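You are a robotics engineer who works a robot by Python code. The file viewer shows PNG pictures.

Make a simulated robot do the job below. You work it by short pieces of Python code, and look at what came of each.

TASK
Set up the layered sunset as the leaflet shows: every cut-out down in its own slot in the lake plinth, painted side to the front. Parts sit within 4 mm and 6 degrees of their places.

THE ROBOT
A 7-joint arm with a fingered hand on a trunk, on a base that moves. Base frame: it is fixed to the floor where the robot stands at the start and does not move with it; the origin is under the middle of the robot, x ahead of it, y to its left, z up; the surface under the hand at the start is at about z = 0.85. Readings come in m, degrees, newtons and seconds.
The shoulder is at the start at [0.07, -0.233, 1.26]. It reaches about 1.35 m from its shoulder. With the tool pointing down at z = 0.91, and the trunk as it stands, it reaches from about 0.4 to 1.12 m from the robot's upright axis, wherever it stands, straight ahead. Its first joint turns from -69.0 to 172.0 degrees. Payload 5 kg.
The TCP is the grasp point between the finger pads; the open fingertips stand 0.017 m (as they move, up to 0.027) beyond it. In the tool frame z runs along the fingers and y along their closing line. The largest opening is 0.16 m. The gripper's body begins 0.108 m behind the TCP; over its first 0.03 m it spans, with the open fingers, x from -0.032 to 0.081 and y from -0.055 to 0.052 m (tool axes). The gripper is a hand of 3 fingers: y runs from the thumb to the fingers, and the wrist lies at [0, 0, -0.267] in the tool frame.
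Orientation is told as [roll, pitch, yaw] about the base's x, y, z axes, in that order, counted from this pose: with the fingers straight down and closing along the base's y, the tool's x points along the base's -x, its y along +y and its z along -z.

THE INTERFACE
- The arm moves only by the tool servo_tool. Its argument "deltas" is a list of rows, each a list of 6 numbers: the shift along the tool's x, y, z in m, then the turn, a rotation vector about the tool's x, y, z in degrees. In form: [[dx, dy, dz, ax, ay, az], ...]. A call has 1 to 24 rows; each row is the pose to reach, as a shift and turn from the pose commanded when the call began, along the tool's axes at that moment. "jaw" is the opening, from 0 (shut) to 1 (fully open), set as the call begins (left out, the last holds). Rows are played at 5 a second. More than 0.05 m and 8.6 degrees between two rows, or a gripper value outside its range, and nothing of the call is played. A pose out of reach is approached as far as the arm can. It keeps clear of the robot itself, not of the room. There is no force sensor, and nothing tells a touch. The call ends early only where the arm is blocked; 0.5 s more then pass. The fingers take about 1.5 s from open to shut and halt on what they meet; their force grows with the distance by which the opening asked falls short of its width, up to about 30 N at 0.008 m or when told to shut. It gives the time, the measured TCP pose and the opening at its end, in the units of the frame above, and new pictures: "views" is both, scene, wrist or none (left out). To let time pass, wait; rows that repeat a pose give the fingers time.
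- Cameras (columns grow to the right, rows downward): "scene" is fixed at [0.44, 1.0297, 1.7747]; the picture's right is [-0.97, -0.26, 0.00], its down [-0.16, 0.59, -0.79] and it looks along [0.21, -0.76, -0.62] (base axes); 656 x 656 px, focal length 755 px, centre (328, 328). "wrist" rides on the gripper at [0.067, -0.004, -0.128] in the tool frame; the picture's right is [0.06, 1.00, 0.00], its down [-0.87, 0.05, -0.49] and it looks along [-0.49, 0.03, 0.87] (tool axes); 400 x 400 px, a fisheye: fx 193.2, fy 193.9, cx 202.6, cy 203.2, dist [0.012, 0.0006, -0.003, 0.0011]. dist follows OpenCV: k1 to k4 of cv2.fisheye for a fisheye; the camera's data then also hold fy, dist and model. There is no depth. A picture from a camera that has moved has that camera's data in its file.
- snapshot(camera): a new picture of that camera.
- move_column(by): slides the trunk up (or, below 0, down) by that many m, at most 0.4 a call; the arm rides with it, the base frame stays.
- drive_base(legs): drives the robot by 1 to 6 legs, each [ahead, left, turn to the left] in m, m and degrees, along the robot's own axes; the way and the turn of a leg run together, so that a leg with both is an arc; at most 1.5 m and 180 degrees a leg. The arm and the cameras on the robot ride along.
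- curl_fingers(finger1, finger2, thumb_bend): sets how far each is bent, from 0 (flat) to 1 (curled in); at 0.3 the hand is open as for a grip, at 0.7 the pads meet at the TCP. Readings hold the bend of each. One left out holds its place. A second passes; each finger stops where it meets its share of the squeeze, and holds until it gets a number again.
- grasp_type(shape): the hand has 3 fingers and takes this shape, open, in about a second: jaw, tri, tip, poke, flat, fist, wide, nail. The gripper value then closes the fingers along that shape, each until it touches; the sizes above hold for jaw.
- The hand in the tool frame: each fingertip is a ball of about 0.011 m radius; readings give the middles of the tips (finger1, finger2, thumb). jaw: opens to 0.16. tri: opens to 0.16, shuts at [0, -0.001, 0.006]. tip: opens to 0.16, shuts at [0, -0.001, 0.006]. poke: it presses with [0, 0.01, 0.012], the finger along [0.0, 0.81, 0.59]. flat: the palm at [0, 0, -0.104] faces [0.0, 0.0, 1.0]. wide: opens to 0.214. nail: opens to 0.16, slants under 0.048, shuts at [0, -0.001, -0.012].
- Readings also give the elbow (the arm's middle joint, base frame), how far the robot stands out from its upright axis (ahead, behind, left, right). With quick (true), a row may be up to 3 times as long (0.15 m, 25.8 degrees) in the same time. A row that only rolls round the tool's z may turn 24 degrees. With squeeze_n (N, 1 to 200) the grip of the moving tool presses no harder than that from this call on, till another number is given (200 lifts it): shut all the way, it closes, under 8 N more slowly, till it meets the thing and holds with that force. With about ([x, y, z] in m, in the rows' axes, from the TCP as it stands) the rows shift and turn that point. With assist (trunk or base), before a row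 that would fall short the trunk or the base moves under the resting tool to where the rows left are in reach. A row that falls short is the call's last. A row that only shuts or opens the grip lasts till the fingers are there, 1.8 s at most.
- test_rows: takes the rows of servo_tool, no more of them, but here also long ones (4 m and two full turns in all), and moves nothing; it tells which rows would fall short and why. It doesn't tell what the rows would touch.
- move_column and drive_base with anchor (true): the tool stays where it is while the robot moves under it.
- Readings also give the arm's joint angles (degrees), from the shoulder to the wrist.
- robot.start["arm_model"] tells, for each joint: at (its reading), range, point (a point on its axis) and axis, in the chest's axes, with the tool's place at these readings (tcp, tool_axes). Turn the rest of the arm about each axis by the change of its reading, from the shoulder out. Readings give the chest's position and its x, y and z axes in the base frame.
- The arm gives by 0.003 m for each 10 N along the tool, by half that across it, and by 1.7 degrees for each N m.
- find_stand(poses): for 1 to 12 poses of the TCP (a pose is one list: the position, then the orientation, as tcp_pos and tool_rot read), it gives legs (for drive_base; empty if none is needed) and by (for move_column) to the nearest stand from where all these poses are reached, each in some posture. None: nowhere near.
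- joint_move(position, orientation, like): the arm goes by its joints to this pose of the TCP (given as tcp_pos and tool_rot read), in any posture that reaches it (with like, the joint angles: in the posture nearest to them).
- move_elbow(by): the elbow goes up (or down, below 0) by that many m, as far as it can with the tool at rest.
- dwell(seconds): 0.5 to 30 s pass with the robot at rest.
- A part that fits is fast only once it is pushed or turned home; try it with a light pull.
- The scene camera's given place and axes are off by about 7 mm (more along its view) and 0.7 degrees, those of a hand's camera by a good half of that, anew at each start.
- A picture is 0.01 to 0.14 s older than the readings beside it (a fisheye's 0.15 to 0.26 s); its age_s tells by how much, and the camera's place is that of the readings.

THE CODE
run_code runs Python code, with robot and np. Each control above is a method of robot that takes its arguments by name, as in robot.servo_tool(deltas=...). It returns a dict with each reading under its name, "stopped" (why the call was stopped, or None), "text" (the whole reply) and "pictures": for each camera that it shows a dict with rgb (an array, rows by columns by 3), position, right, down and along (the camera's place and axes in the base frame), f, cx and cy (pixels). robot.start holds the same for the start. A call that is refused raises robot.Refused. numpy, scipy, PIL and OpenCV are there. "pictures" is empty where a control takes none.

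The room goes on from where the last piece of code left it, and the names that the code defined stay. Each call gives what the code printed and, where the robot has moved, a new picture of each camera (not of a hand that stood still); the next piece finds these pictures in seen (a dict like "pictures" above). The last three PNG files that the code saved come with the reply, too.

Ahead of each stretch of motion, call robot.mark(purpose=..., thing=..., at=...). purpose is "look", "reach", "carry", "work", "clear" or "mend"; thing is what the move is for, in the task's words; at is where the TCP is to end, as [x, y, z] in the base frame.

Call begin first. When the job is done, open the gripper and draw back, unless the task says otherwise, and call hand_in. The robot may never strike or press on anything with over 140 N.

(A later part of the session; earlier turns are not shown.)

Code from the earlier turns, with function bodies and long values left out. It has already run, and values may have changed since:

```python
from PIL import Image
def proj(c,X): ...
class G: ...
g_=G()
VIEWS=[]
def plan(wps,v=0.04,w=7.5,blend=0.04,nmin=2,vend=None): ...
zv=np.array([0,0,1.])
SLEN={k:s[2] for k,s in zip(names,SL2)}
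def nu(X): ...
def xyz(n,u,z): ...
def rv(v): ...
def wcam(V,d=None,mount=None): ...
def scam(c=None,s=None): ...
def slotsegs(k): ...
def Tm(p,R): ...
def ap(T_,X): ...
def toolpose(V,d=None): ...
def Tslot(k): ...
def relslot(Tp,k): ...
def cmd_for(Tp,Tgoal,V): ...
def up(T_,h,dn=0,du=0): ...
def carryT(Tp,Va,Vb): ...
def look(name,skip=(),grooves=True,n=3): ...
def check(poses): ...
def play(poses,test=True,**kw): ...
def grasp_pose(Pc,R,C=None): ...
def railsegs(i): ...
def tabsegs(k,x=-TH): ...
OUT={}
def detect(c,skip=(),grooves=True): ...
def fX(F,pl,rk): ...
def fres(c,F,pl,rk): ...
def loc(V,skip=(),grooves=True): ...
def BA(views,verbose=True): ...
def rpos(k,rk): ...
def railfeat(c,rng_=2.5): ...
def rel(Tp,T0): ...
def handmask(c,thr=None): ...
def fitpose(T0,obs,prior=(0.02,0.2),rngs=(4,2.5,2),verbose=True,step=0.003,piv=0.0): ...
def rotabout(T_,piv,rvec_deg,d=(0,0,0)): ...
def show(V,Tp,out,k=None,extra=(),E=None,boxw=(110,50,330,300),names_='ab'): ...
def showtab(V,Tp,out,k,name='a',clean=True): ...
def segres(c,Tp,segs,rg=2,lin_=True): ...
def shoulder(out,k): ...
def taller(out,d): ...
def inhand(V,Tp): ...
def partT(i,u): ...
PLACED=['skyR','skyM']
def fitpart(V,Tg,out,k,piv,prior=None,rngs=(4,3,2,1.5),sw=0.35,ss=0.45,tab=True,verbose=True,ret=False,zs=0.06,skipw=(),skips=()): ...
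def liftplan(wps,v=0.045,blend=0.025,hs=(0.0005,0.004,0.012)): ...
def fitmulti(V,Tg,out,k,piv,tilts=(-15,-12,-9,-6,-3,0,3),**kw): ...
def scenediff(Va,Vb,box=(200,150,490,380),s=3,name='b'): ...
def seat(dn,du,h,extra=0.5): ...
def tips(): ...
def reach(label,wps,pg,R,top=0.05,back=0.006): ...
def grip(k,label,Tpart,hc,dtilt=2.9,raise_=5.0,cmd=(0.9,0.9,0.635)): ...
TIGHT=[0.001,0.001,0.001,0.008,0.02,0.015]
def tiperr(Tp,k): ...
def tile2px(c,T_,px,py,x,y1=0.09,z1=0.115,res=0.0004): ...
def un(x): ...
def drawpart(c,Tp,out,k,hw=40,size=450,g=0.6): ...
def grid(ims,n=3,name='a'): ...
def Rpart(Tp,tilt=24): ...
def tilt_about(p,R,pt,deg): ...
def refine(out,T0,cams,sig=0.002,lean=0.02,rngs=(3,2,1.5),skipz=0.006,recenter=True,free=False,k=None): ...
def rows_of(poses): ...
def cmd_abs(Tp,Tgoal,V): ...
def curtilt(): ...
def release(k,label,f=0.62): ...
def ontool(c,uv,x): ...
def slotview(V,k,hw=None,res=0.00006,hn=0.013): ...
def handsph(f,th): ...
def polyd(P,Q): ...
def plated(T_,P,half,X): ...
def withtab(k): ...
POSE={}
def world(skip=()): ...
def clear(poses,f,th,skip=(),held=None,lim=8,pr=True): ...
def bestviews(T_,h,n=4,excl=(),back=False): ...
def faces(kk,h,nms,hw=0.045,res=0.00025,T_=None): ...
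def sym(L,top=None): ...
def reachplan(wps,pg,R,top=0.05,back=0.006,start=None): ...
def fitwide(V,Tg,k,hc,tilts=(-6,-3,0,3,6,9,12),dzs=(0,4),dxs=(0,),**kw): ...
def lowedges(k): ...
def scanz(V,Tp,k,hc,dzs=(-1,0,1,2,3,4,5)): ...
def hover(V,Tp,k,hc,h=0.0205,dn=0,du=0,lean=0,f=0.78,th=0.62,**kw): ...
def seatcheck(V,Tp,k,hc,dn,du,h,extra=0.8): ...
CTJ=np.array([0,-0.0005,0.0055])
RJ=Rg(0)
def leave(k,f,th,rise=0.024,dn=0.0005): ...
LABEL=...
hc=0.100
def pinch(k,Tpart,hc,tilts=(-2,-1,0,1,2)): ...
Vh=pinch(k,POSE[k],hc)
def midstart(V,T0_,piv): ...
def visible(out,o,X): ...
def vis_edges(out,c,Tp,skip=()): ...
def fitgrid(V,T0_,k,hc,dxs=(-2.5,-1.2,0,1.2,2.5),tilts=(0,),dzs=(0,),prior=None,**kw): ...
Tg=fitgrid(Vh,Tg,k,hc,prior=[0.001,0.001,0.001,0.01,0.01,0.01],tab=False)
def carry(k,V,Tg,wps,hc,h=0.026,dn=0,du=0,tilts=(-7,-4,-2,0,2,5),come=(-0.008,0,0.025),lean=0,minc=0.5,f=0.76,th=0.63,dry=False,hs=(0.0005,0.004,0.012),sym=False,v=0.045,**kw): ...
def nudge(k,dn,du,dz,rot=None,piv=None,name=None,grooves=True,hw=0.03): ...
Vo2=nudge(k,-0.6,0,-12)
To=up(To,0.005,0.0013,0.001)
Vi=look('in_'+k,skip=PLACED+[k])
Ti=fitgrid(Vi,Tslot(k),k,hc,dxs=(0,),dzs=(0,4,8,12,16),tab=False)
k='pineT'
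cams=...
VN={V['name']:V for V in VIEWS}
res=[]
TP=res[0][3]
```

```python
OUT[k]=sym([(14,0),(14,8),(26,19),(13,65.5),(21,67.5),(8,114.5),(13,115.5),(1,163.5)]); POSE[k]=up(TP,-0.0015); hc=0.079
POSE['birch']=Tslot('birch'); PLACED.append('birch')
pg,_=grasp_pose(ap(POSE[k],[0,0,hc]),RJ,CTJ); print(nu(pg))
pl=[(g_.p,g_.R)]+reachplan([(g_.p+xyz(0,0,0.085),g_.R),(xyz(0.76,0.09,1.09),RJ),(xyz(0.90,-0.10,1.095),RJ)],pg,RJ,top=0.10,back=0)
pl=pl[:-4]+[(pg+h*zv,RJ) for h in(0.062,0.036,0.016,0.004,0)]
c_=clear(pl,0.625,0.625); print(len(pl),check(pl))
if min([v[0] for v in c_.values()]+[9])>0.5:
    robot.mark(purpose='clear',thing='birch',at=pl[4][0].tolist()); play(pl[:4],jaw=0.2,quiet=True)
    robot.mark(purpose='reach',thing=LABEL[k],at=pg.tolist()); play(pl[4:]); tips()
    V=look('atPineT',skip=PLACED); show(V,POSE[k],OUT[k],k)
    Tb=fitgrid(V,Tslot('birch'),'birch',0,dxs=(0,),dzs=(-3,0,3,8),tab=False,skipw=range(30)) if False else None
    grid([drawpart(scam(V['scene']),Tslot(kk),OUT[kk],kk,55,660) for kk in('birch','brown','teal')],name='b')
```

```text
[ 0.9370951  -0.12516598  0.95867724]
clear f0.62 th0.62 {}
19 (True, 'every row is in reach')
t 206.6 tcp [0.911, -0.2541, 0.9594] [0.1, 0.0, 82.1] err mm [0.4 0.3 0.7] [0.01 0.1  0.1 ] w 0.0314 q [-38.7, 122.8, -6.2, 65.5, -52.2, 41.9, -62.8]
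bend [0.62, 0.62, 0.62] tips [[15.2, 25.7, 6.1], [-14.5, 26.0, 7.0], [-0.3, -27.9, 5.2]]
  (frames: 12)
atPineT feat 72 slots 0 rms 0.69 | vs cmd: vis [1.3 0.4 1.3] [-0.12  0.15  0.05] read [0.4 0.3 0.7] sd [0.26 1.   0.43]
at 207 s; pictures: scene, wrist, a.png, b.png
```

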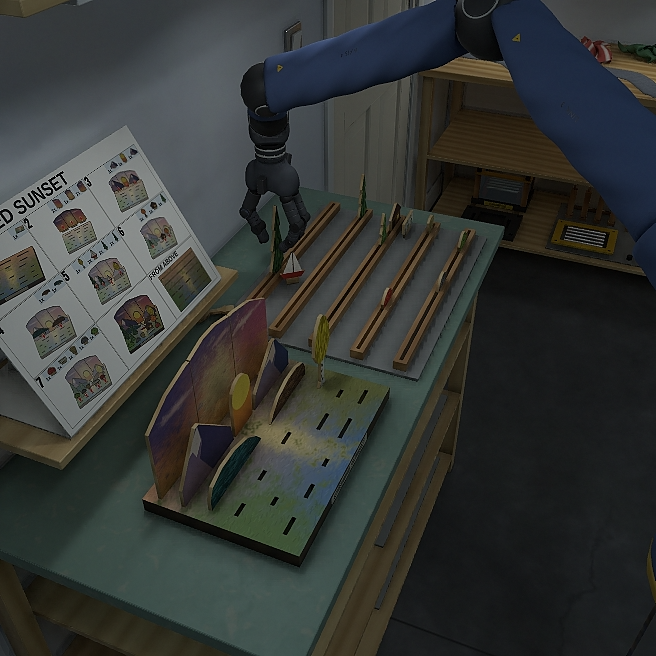

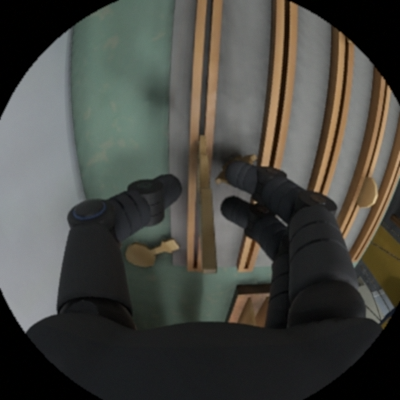

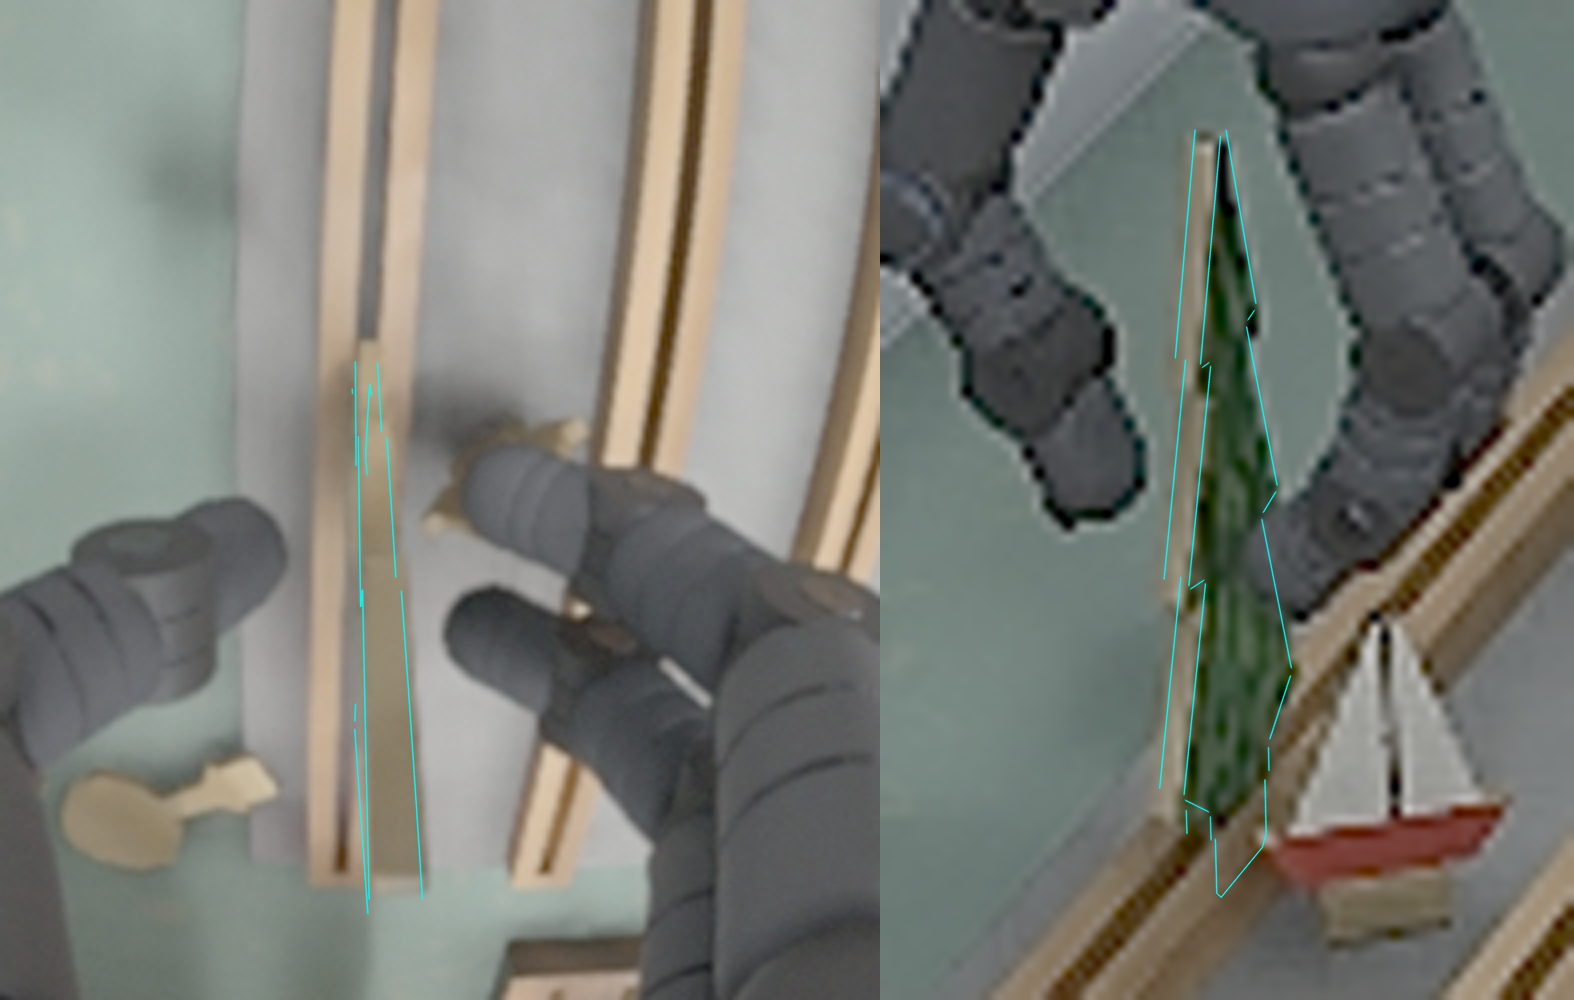

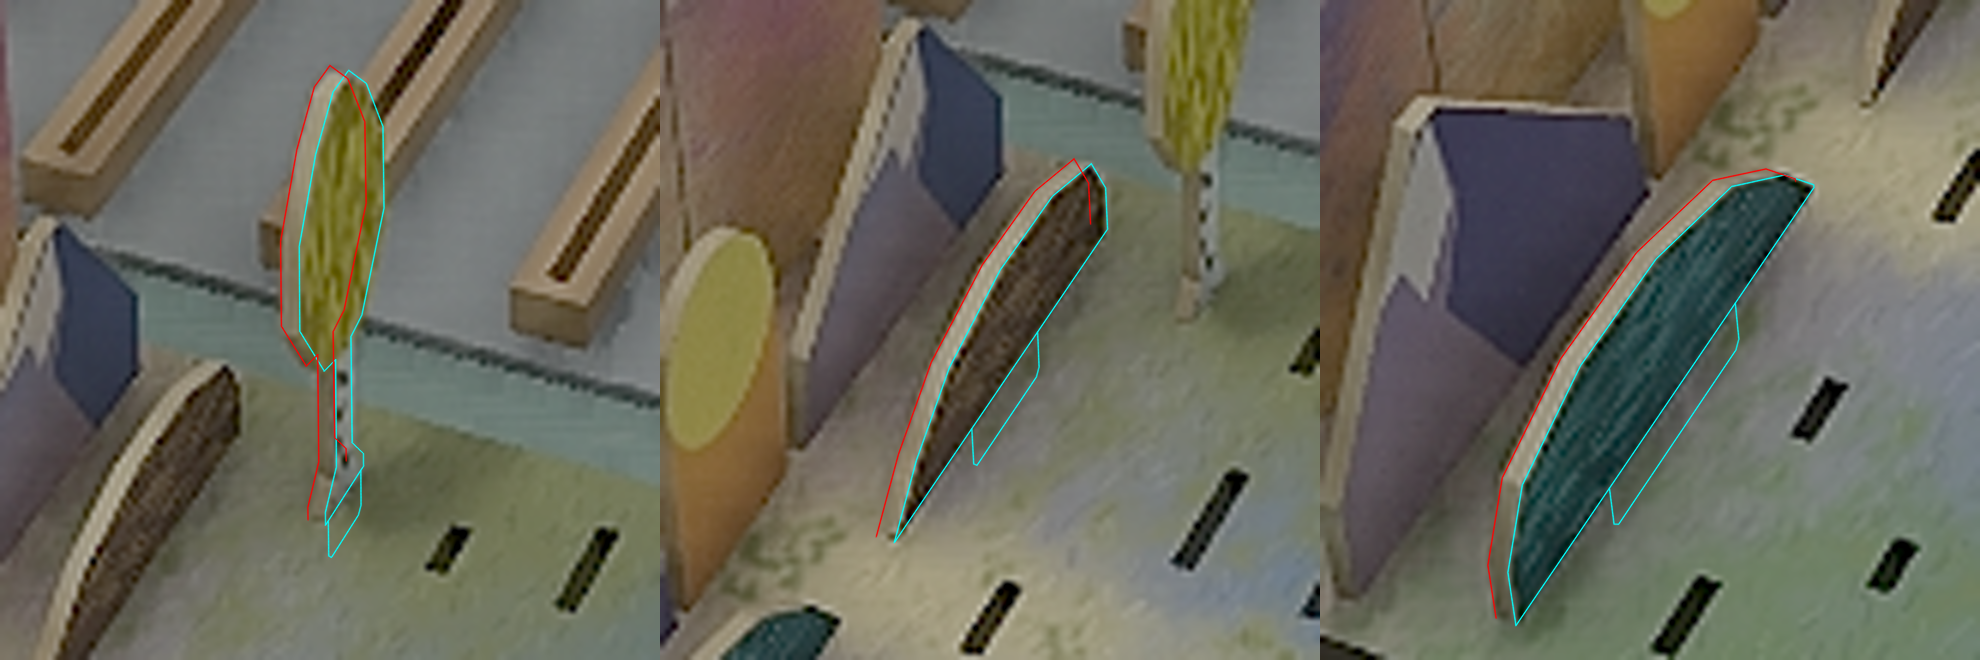

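```python
OUT[k]=sym([(31,0),(31,5),(13,63),(21,65),(8,112),(13,113),(1,162)])
Vh=pinch(k,POSE[k],hc)
T0_=midstart(Vh,POSE[k],-0.005); T0_=rotabout(T0_,hc,[0,0,0],(-1.5,0,0))
Tg=fitgrid(Vh,T0_,k,hc,dxs=(-1,0,1),prior=[0.001,0.001,0.001,0.01,0.01,0.01],tab=False); print(rel(Tg,POSE[k])); inhand(Vh,Tg); show(Vh,Tg,OUT[k],k)
```

```text
bend [0.7, 0.7, 0.7] tips [[15.6, 11.9, 6.2], [-14.8, 11.1, 7.0], [-0.4, -11.0, 4.7]]
  (frames: 5)
held_pineT feat 68 slots 0 rms 0.68 | vs cmd: vis [1.8 0.3 0.4] [-0.07  0.08  0.07] read [0.5 0.1 0.4] sd [0.27 1.01 0.45]
[(1.44, 1, 0, 0), (1.63, 0, 0, 0), (1.68, -1, 0, 0)]
fit n [74, 90] med 0.61 shift [ 0.1 -0.2  0.2] [-0.13 -0.1  -0.41]
(array([-0.35,  0.66,  1.64]), array([-0.03,  0.47, -1.88]))
in hand: tilt -1.3 yaw 1.3 C [-0.4  1.1  1.2] h 82.1
at 208 s; pictures: scene, wrist, a.png
```

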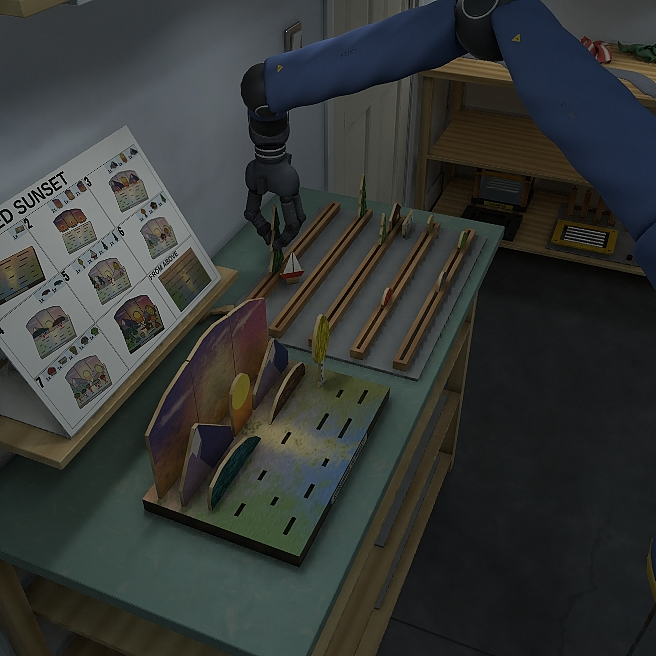

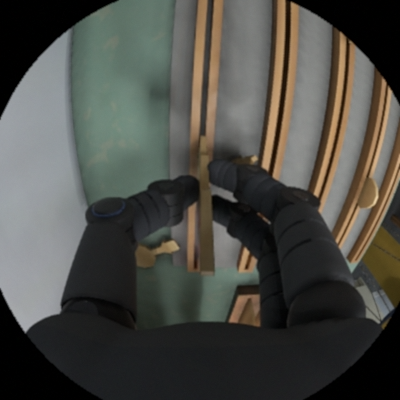

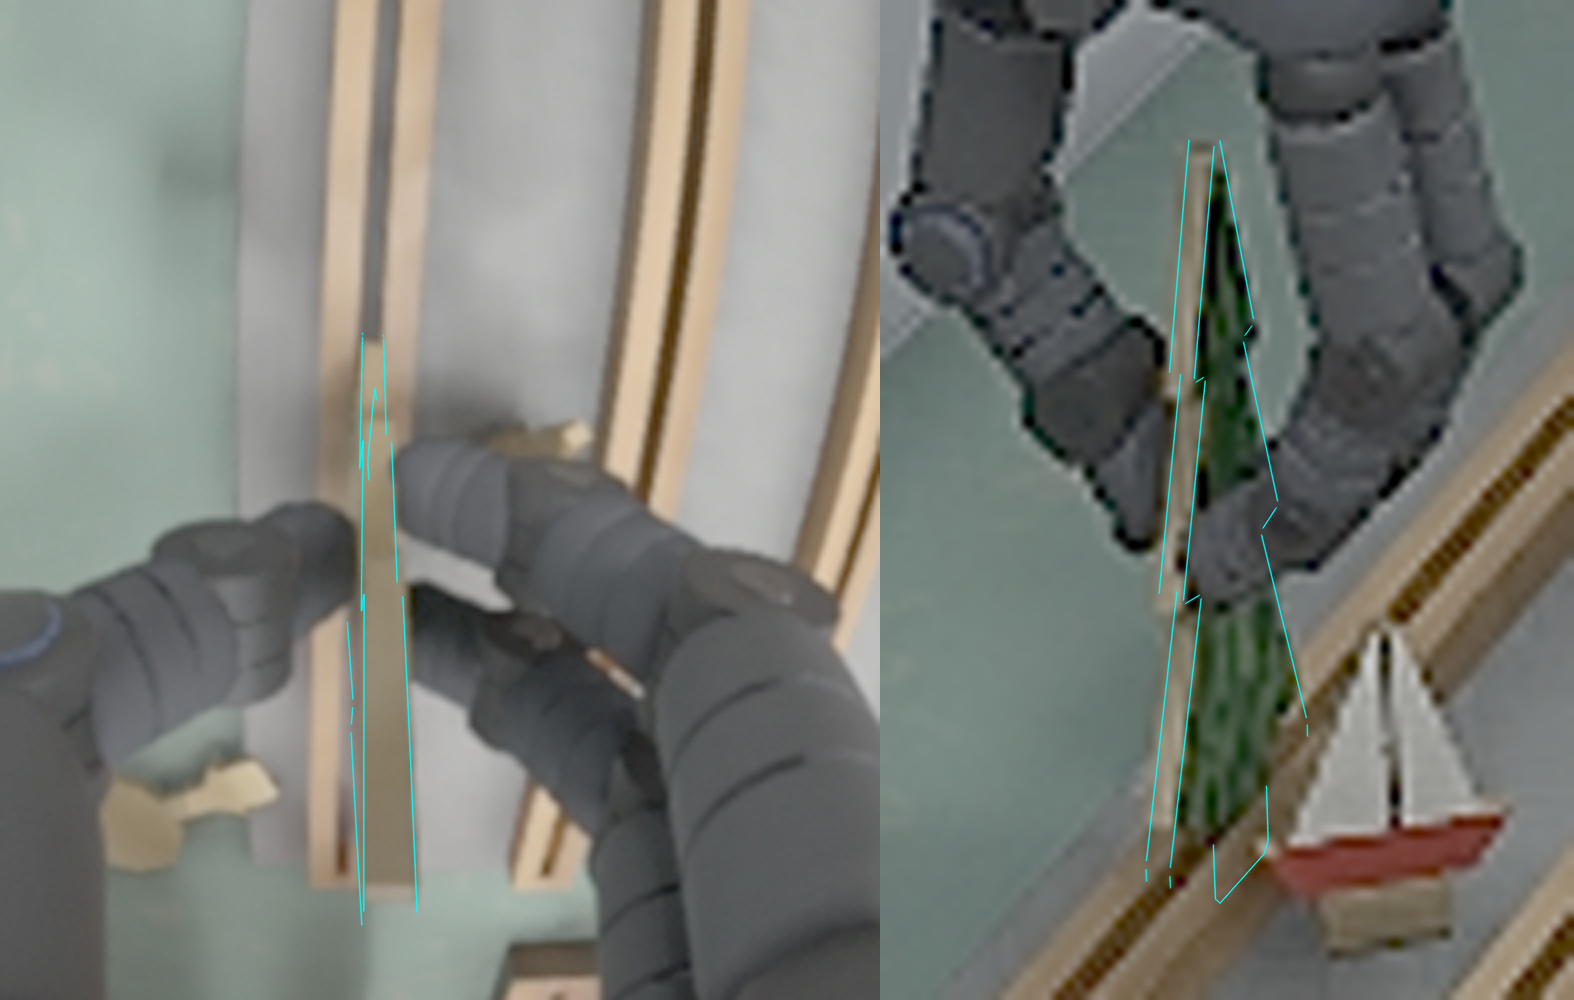

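```python
OUT[k]=sym([(14,0),(14,12),(28,14),(13,63),(21,65),(8,112),(13,113),(1,162)])
Tg=rotabout(Tg,hc,[0,0,1.3],(0,0,-1))
def carrysym(k,V,Tg,wps,hc,h=0.023,come=(0,-0.003,0.024),minc=0.5,v=0.045,dry=False,hs=(0.0005,0.004,0.012),grooves=True,dn=0,du=0,tail=True):
    pe,Re=cmd_for(Tg,up(Tslot(k),h+0.004,dn,du),V)
    pl=liftplan([(p,Re if R is None else R) for p,R in wps]+[(pe+xyz(*come),Re),(pe,Re)],hs=hs,v=v)+[(pe-0.003*zv,Re),(pe-0.004*zv,Re)]
    Hh=np.linalg.inv(Tm(*toolpose(V)))@Tg
    c_=clear(pl[2:],0.69,0.69,held=(k,Hh))
    bad={a:b for a,b in c_.items() if b[0]<minc and not(a.startswith('rail') and b[1]=='PART' and int(b[2].split('/')[0])<6)}
    if bad or dry: print('NOT MOVED',bad,len(pl),check(pl[1::2]+pl[-1:])); return None,None
    play(pl); tips()
    Vn=look('over_'+k,skip=PLACED+[k],grooves=grooves); Tn=carryT(Tg,V,Vn)
    print('prev-fit REL',relslot(Tn,k),'TIP',tiperr(Tn,k))
    show(Vn,Tn,OUT[k],k,slotsegs(k),names_='b'); Image.fromarray(slotview(Vn,k,hw=max(0.03,SLEN[k]/2+0.012),res=0.00006,hn=0.014)).save('a.png')
    return Vn,Tn
Vo,To=carrysym(k,Vh,Tg,[(g_.p+xyz(0,0.004,0.065),g_.R),(xyz(0.87,-0.03,1.06),None),(xyz(0.675,0.11,1.065),None),(xyz(0.67,0.26,1.06),None),(xyz(0.695,0.44,1.03),None)],hc)
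```

```text
clear f0.69 th0.69 {'rail4': (-9.3, 'PART', '0/206'), 'plinth': (3.5, 'PART', '206/206')}
t 214.5 tcp [0.7604, 0.3663, 0.9876] [1.2, -0.8, 82.1] err mm [-0.3 -0.3  2.9] [ 0.15 -0.07 -0.16] w 0.0008 q [-44.4, 137.1, 35.1, 116.3, -57.6, 20.7, -0.1]
bend [0.7, 0.7, 0.7] tips [[15.6, 11.9, 6.2], [-14.8, 11.1, 7.0], [-0.4, -11.0, 4.7]]
  (frames: 12)
over_pineT feat 6 slots 6 rms 0.66 | vs cmd: vis [0.4 0.2 2.8] [ 0.05  0.02 -0.13] read [-0.3 -0.4  2.9] sd [0.3  0.32 0.45]
prev-fit REL (array([-1.29,  0.06, 25.35]), array([ 0.11, -0.06, -0.2 ])) TIP [-1.27  0.09  9.05]
at 214 s; pictures: scene, wrist, b.png, a.png
```

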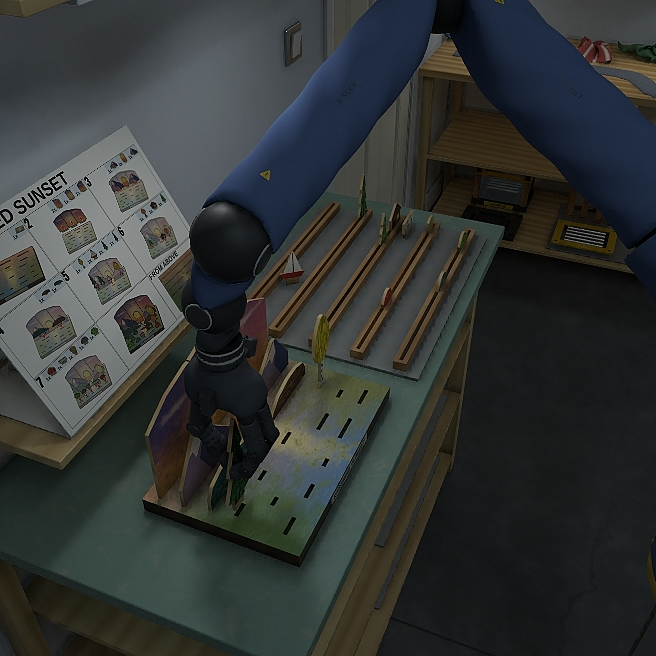

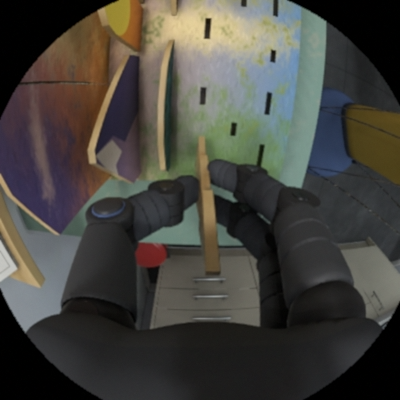

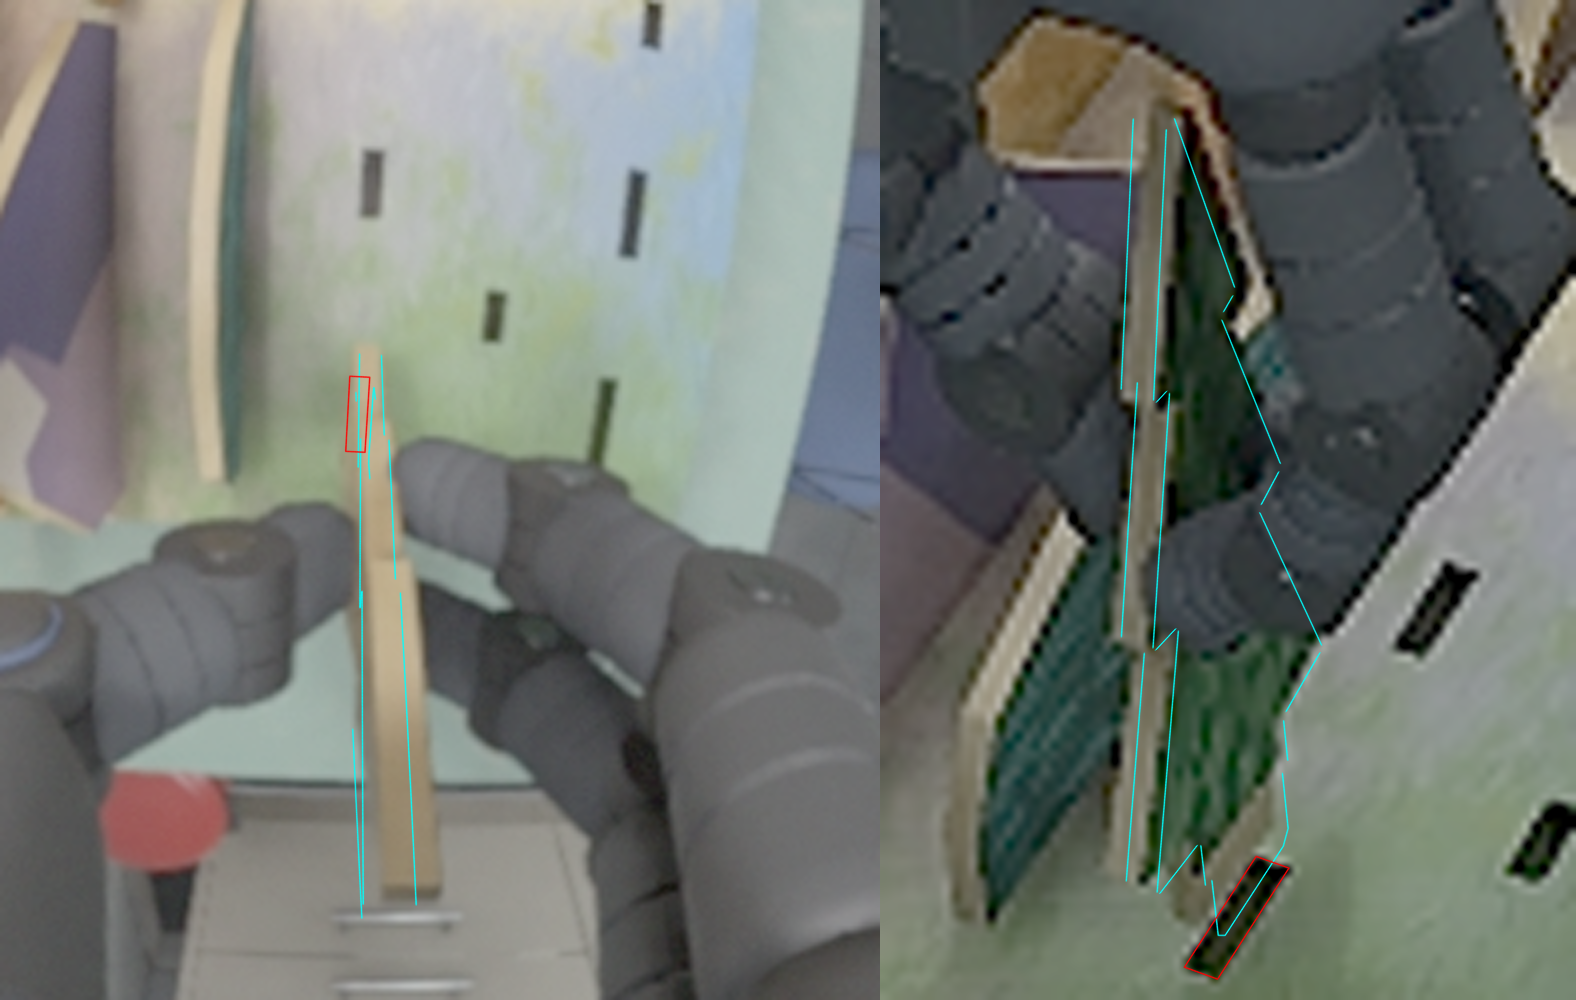

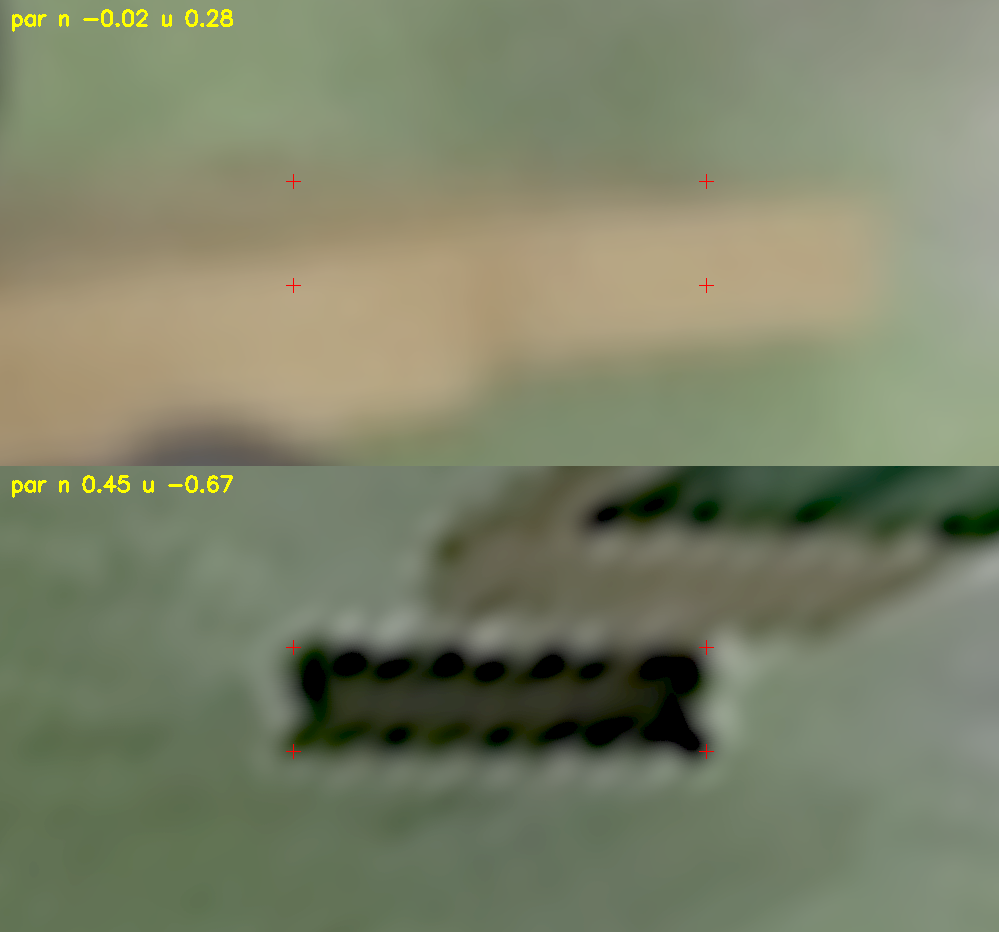

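```python
OUT[k]=sym([(28,0),(27.5,3),(13,63),(21,65),(8,112),(13,113),(1,162)])
T1=fitgrid(Vo,To,k,hc,dxs=(-1,0,1),tilts=(-4,-3,-2,-1),dzs=(0,3)); print(relslot(T1,k),tiperr(T1,k)); inhand(Vo,T1)
o,T2=refine(OUT[k],T1,[(wcam(Vo),0.4),(scam(Vo['scene']),0.4)],sig=0.0015,free=True,k=k,rngs=(1.5,1.5))
print(relslot(T2,k),tiperr(T2,k))
show(Vo,T1,OUT[k],k,slotsegs(k)); showtab(Vo,T1,OUT[k],k,'b')
```

```text
[(1.69, -1, -1, 0), (1.69, 1, -1, 0), (1.71, 1, -2, 0), (1.72, 0, -3, 0), (1.72, 0, -2, 0), (1.72, 0, -1, 3), (1.73, -1, -2, 0)]
fit n [114, 96] med 0.86 shift [-0.   0.1  0.5] [0.26 0.06 0.08]
(array([-0.2 ,  2.78, 31.47]), array([ 1.86, -1.18, -1.05])) [ 0.14  3.31 15.18]
in hand: tilt -2.4 yaw 0.8 C [-0.8  1.6  1.2] h 77.0
outline [[28.1, 0.0], [30.7, 3.8], [12.5, 62.9], [20.8, 64.9], [6.9, 111.7], [13.3, 113.3], [0.8, 161.9], [0.4, 161.6], [-12.6, 113.2], [-7.0, 112.0], [-18.7, 64.4], [-14.2, 63.2], [-27.2, 2.9], [-28.1, 0.0]] pose (array([ 0.27, -0.87,  0.  ]), array([-0.  , -0.08, -0.3 ])) med 0.61 [139, 104]
(array([ 0.05,  1.91, 31.45]), array([ 1.87, -1.26, -1.35])) [ 0.42  2.44 15.16]
at 214 s; pictures: a.png, b.png
```

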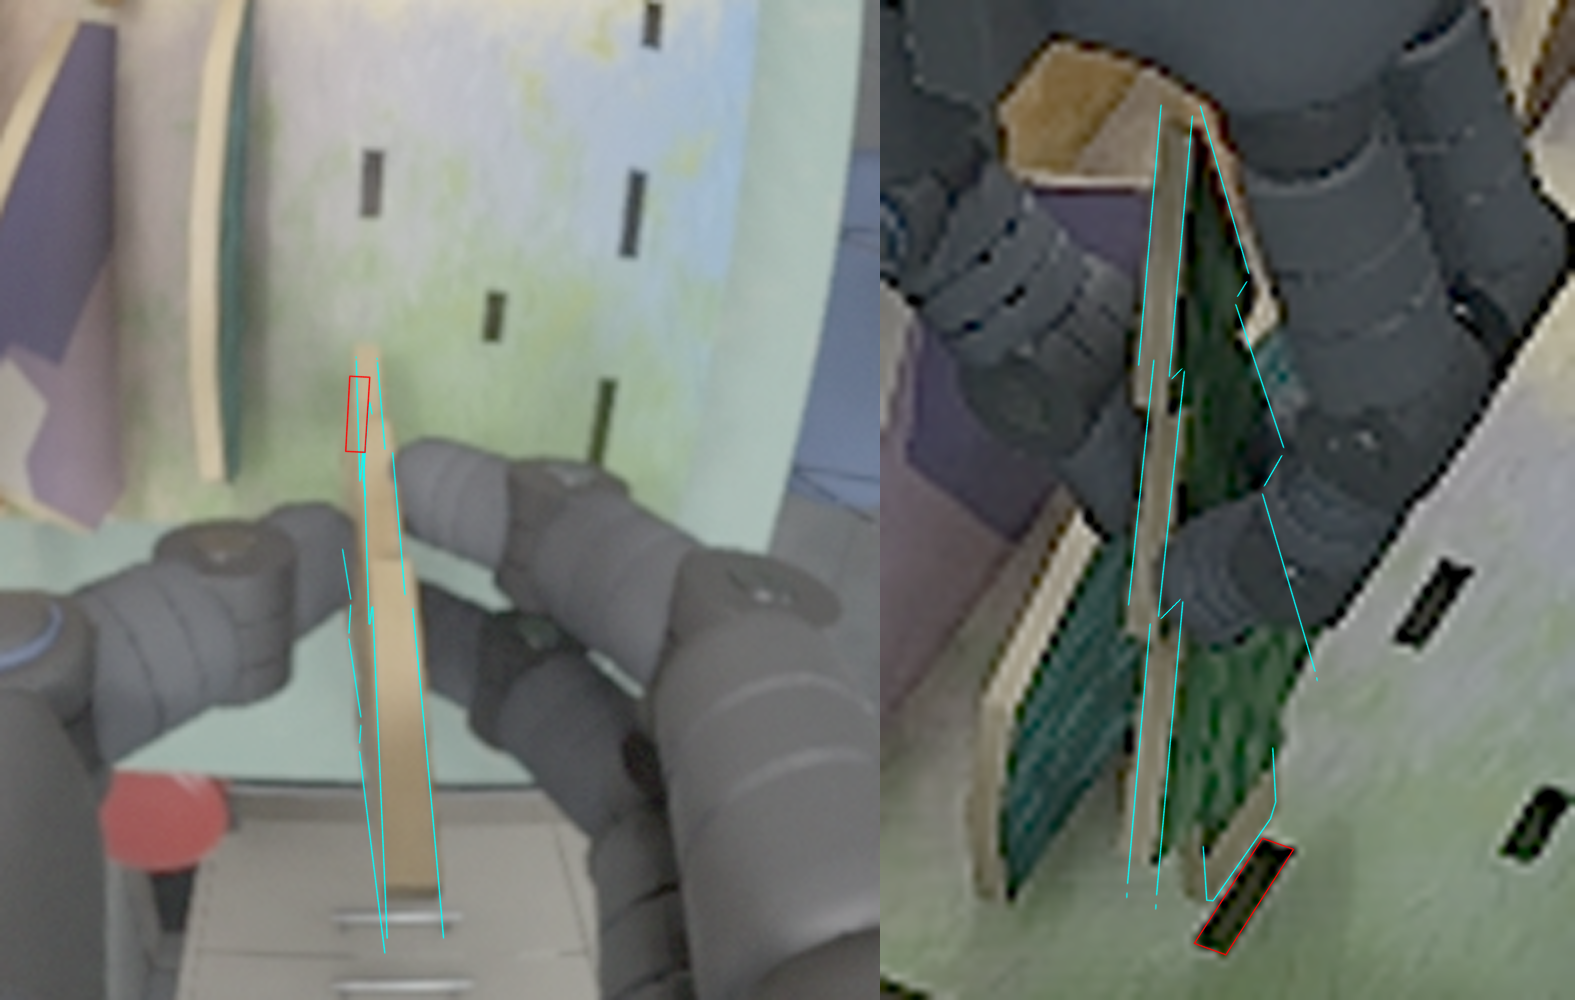

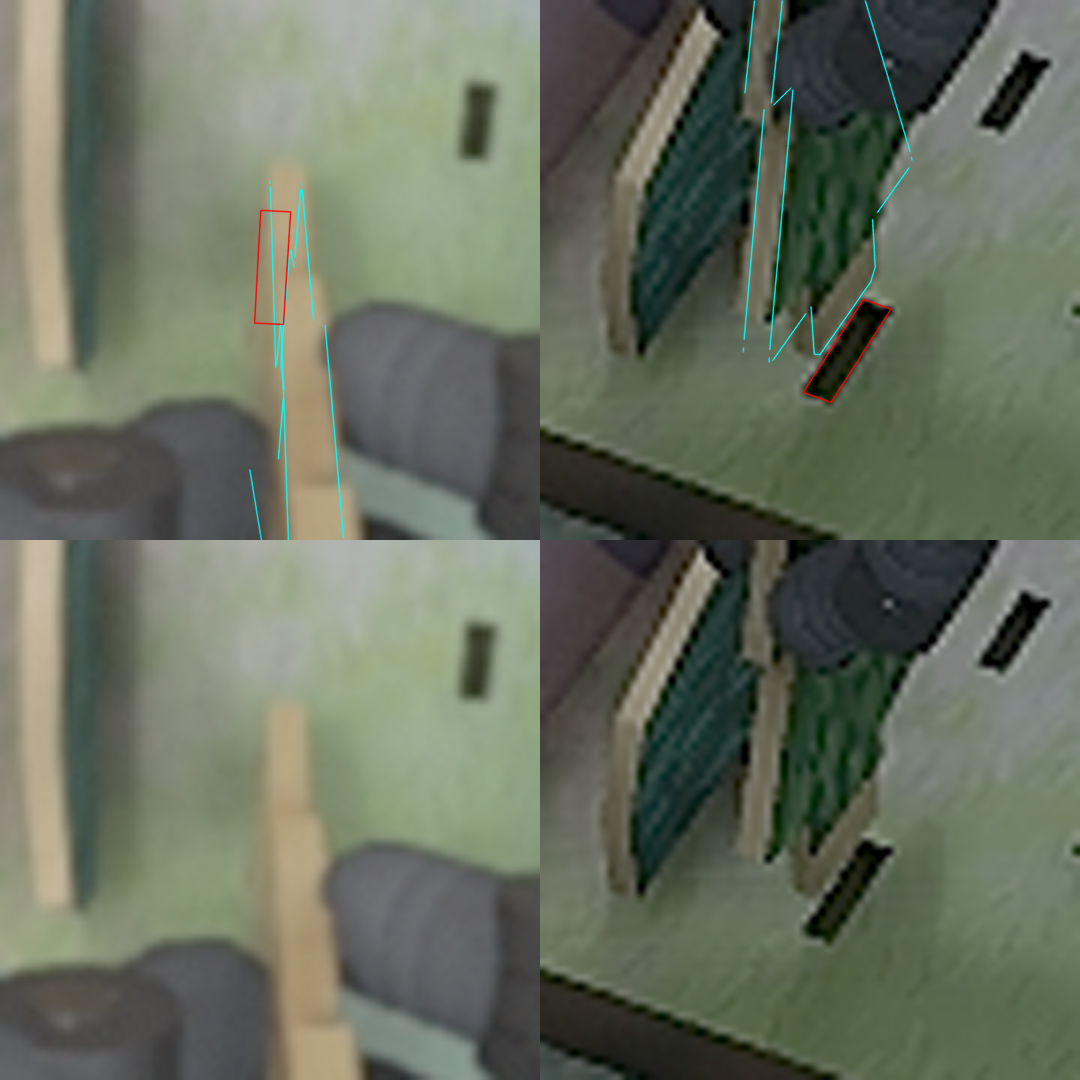

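```python
OUT[k]=sym([(14,0),(14,12),(29,13),(13,62),(21,63),(8,110),(13,111),(1,160)])
T1=rotabout(up(Tslot(k),0.0277,0.0004,0.001),-0.016,[0.8,-1.2,-1.2])
T1=fitgrid(Vo,T1,k,hc,dxs=(0,),tilts=(-0.7,0,0.7),dzs=(-2,0,2),prior=[0.001,0.001,0.001,0.01,0.01,0.015]); print(relslot(T1,k),tiperr(T1,k))
show(Vo,T1,OUT[k],k,slotsegs(k),names_='b'); showtab(Vo,T1,OUT[k],k,'c')
```

```text
[(1.21, 0, 0.7, -2), (1.22, 0, 0.7, 0), (1.22, 0, -0.7, -2), (1.23, 0, 0, -2), (1.24, 0, 0, 0), (1.26, 0, -0.7, 0), (1.33, 0, 0.7, 2)]
fit n [100, 93] med 0.73 shift [-0.  -0.   0.3] [ 0.04  0.02 -0.  ]
(array([ 1.020e+00, -1.000e-02,  2.727e+01]), array([ 0.99, -1.61, -2.16])) [ 1.49  0.26 10.98]
at 214 s; pictures: b.png, c.png
```

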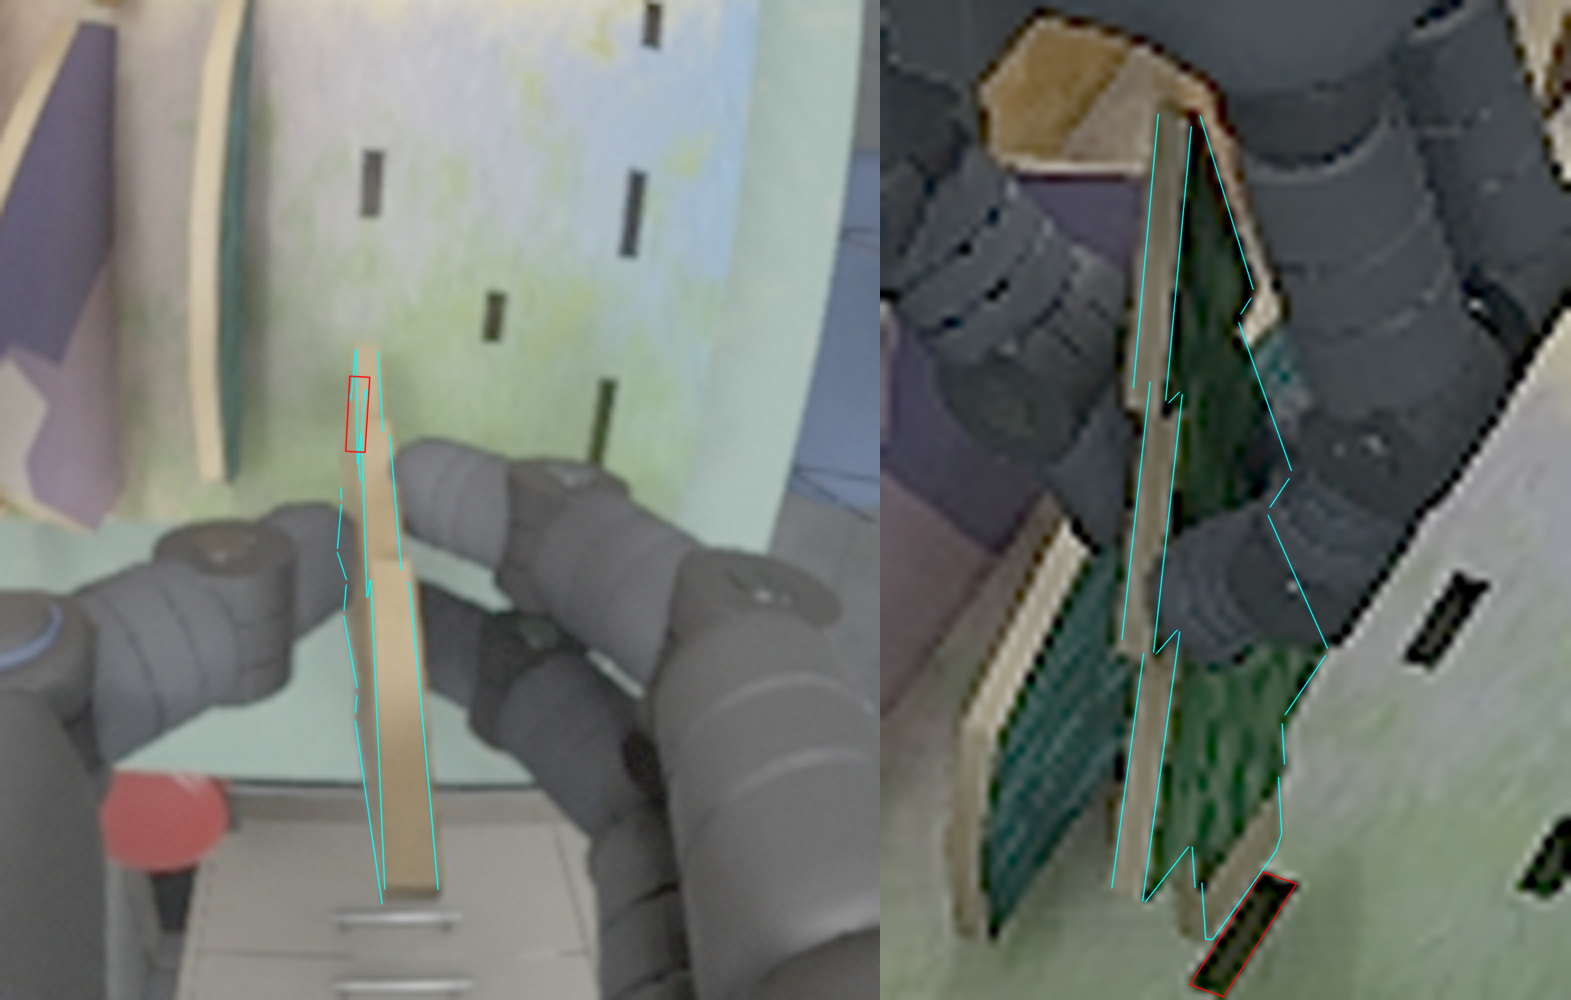

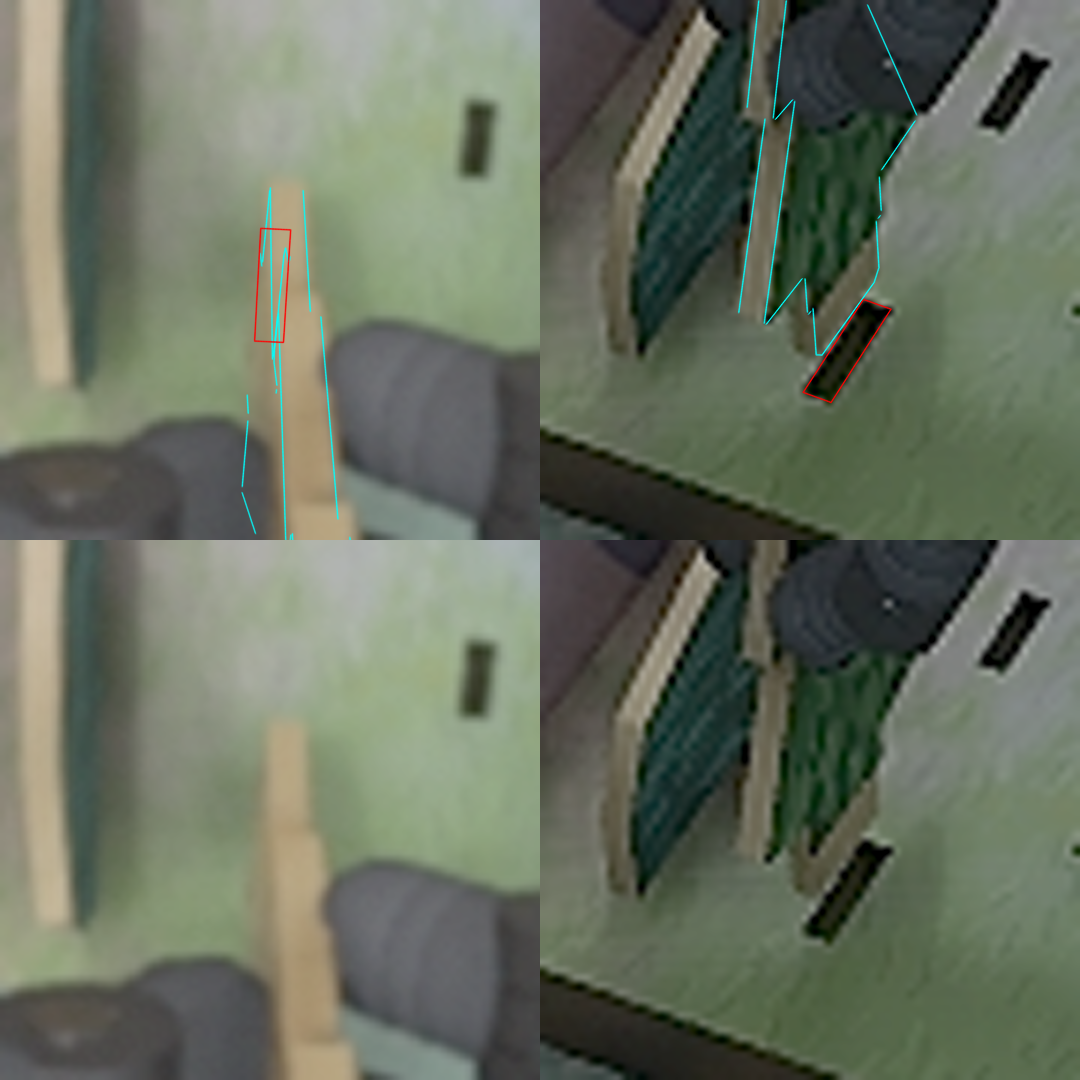

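```python
To=T1
Vo2=nudge(k,-1.1,-0.2,-6,rot=(-0.7,1.3,1.6),piv=ap(To,[0,0,-0.0163]))
T2=carryT(To,Vo,Vo2); print('prev',relslot(T2,k),tiperr(T2,k))
T2=fitpart(Vo2,T2,OUT[k],k,hc,prior=TIGHT,rngs=(1.5,1.5),zs=0.2); print(relslot(T2,k),tiperr(T2,k)); showtab(Vo2,T2,OUT[k],k,'b')
```

```text
t 215.3 tcp [0.7621, 0.3688, 0.9808] [2.6, 0.1, 83.9] err mm [0.1 1.4 2.1] [-0.06  0.05  0.04] w 0.001 q [-45.7, 137.9, 35.4, 115.0, -58.1, 21.9, -2.3]
  (frames: 12)
hover_pineT feat 6 slots 6 rms 0.69 | vs cmd: vis [0.3 0.  1. ] [-0.18  0.   -0.01] read [-0.1  1.4  2.1] sd [0.27 0.35 0.48]
bend [0.7, 0.7, 0.7] tips [[14.8, 11.0, 5.5], [-14.8, 11.1, 7.0], [-0.4, -11.0, 4.7]]
prev (array([ 0.14, -0.53, 19.51]), array([ 0.08, -0.33, -0.45])) [ 0.23 -0.51  3.21]
fit n [113, 101] med 0.61 shift [ 0.  -0.   1.2] [-0.16  0.13  0.52]
(array([-2.000e-02, -7.600e-01,  2.067e+01]), array([-0.09, -0.2 ,  0.07])) [ 0.03 -0.78  4.37]
at 215 s; pictures: scene, wrist, a.png, b.png
```

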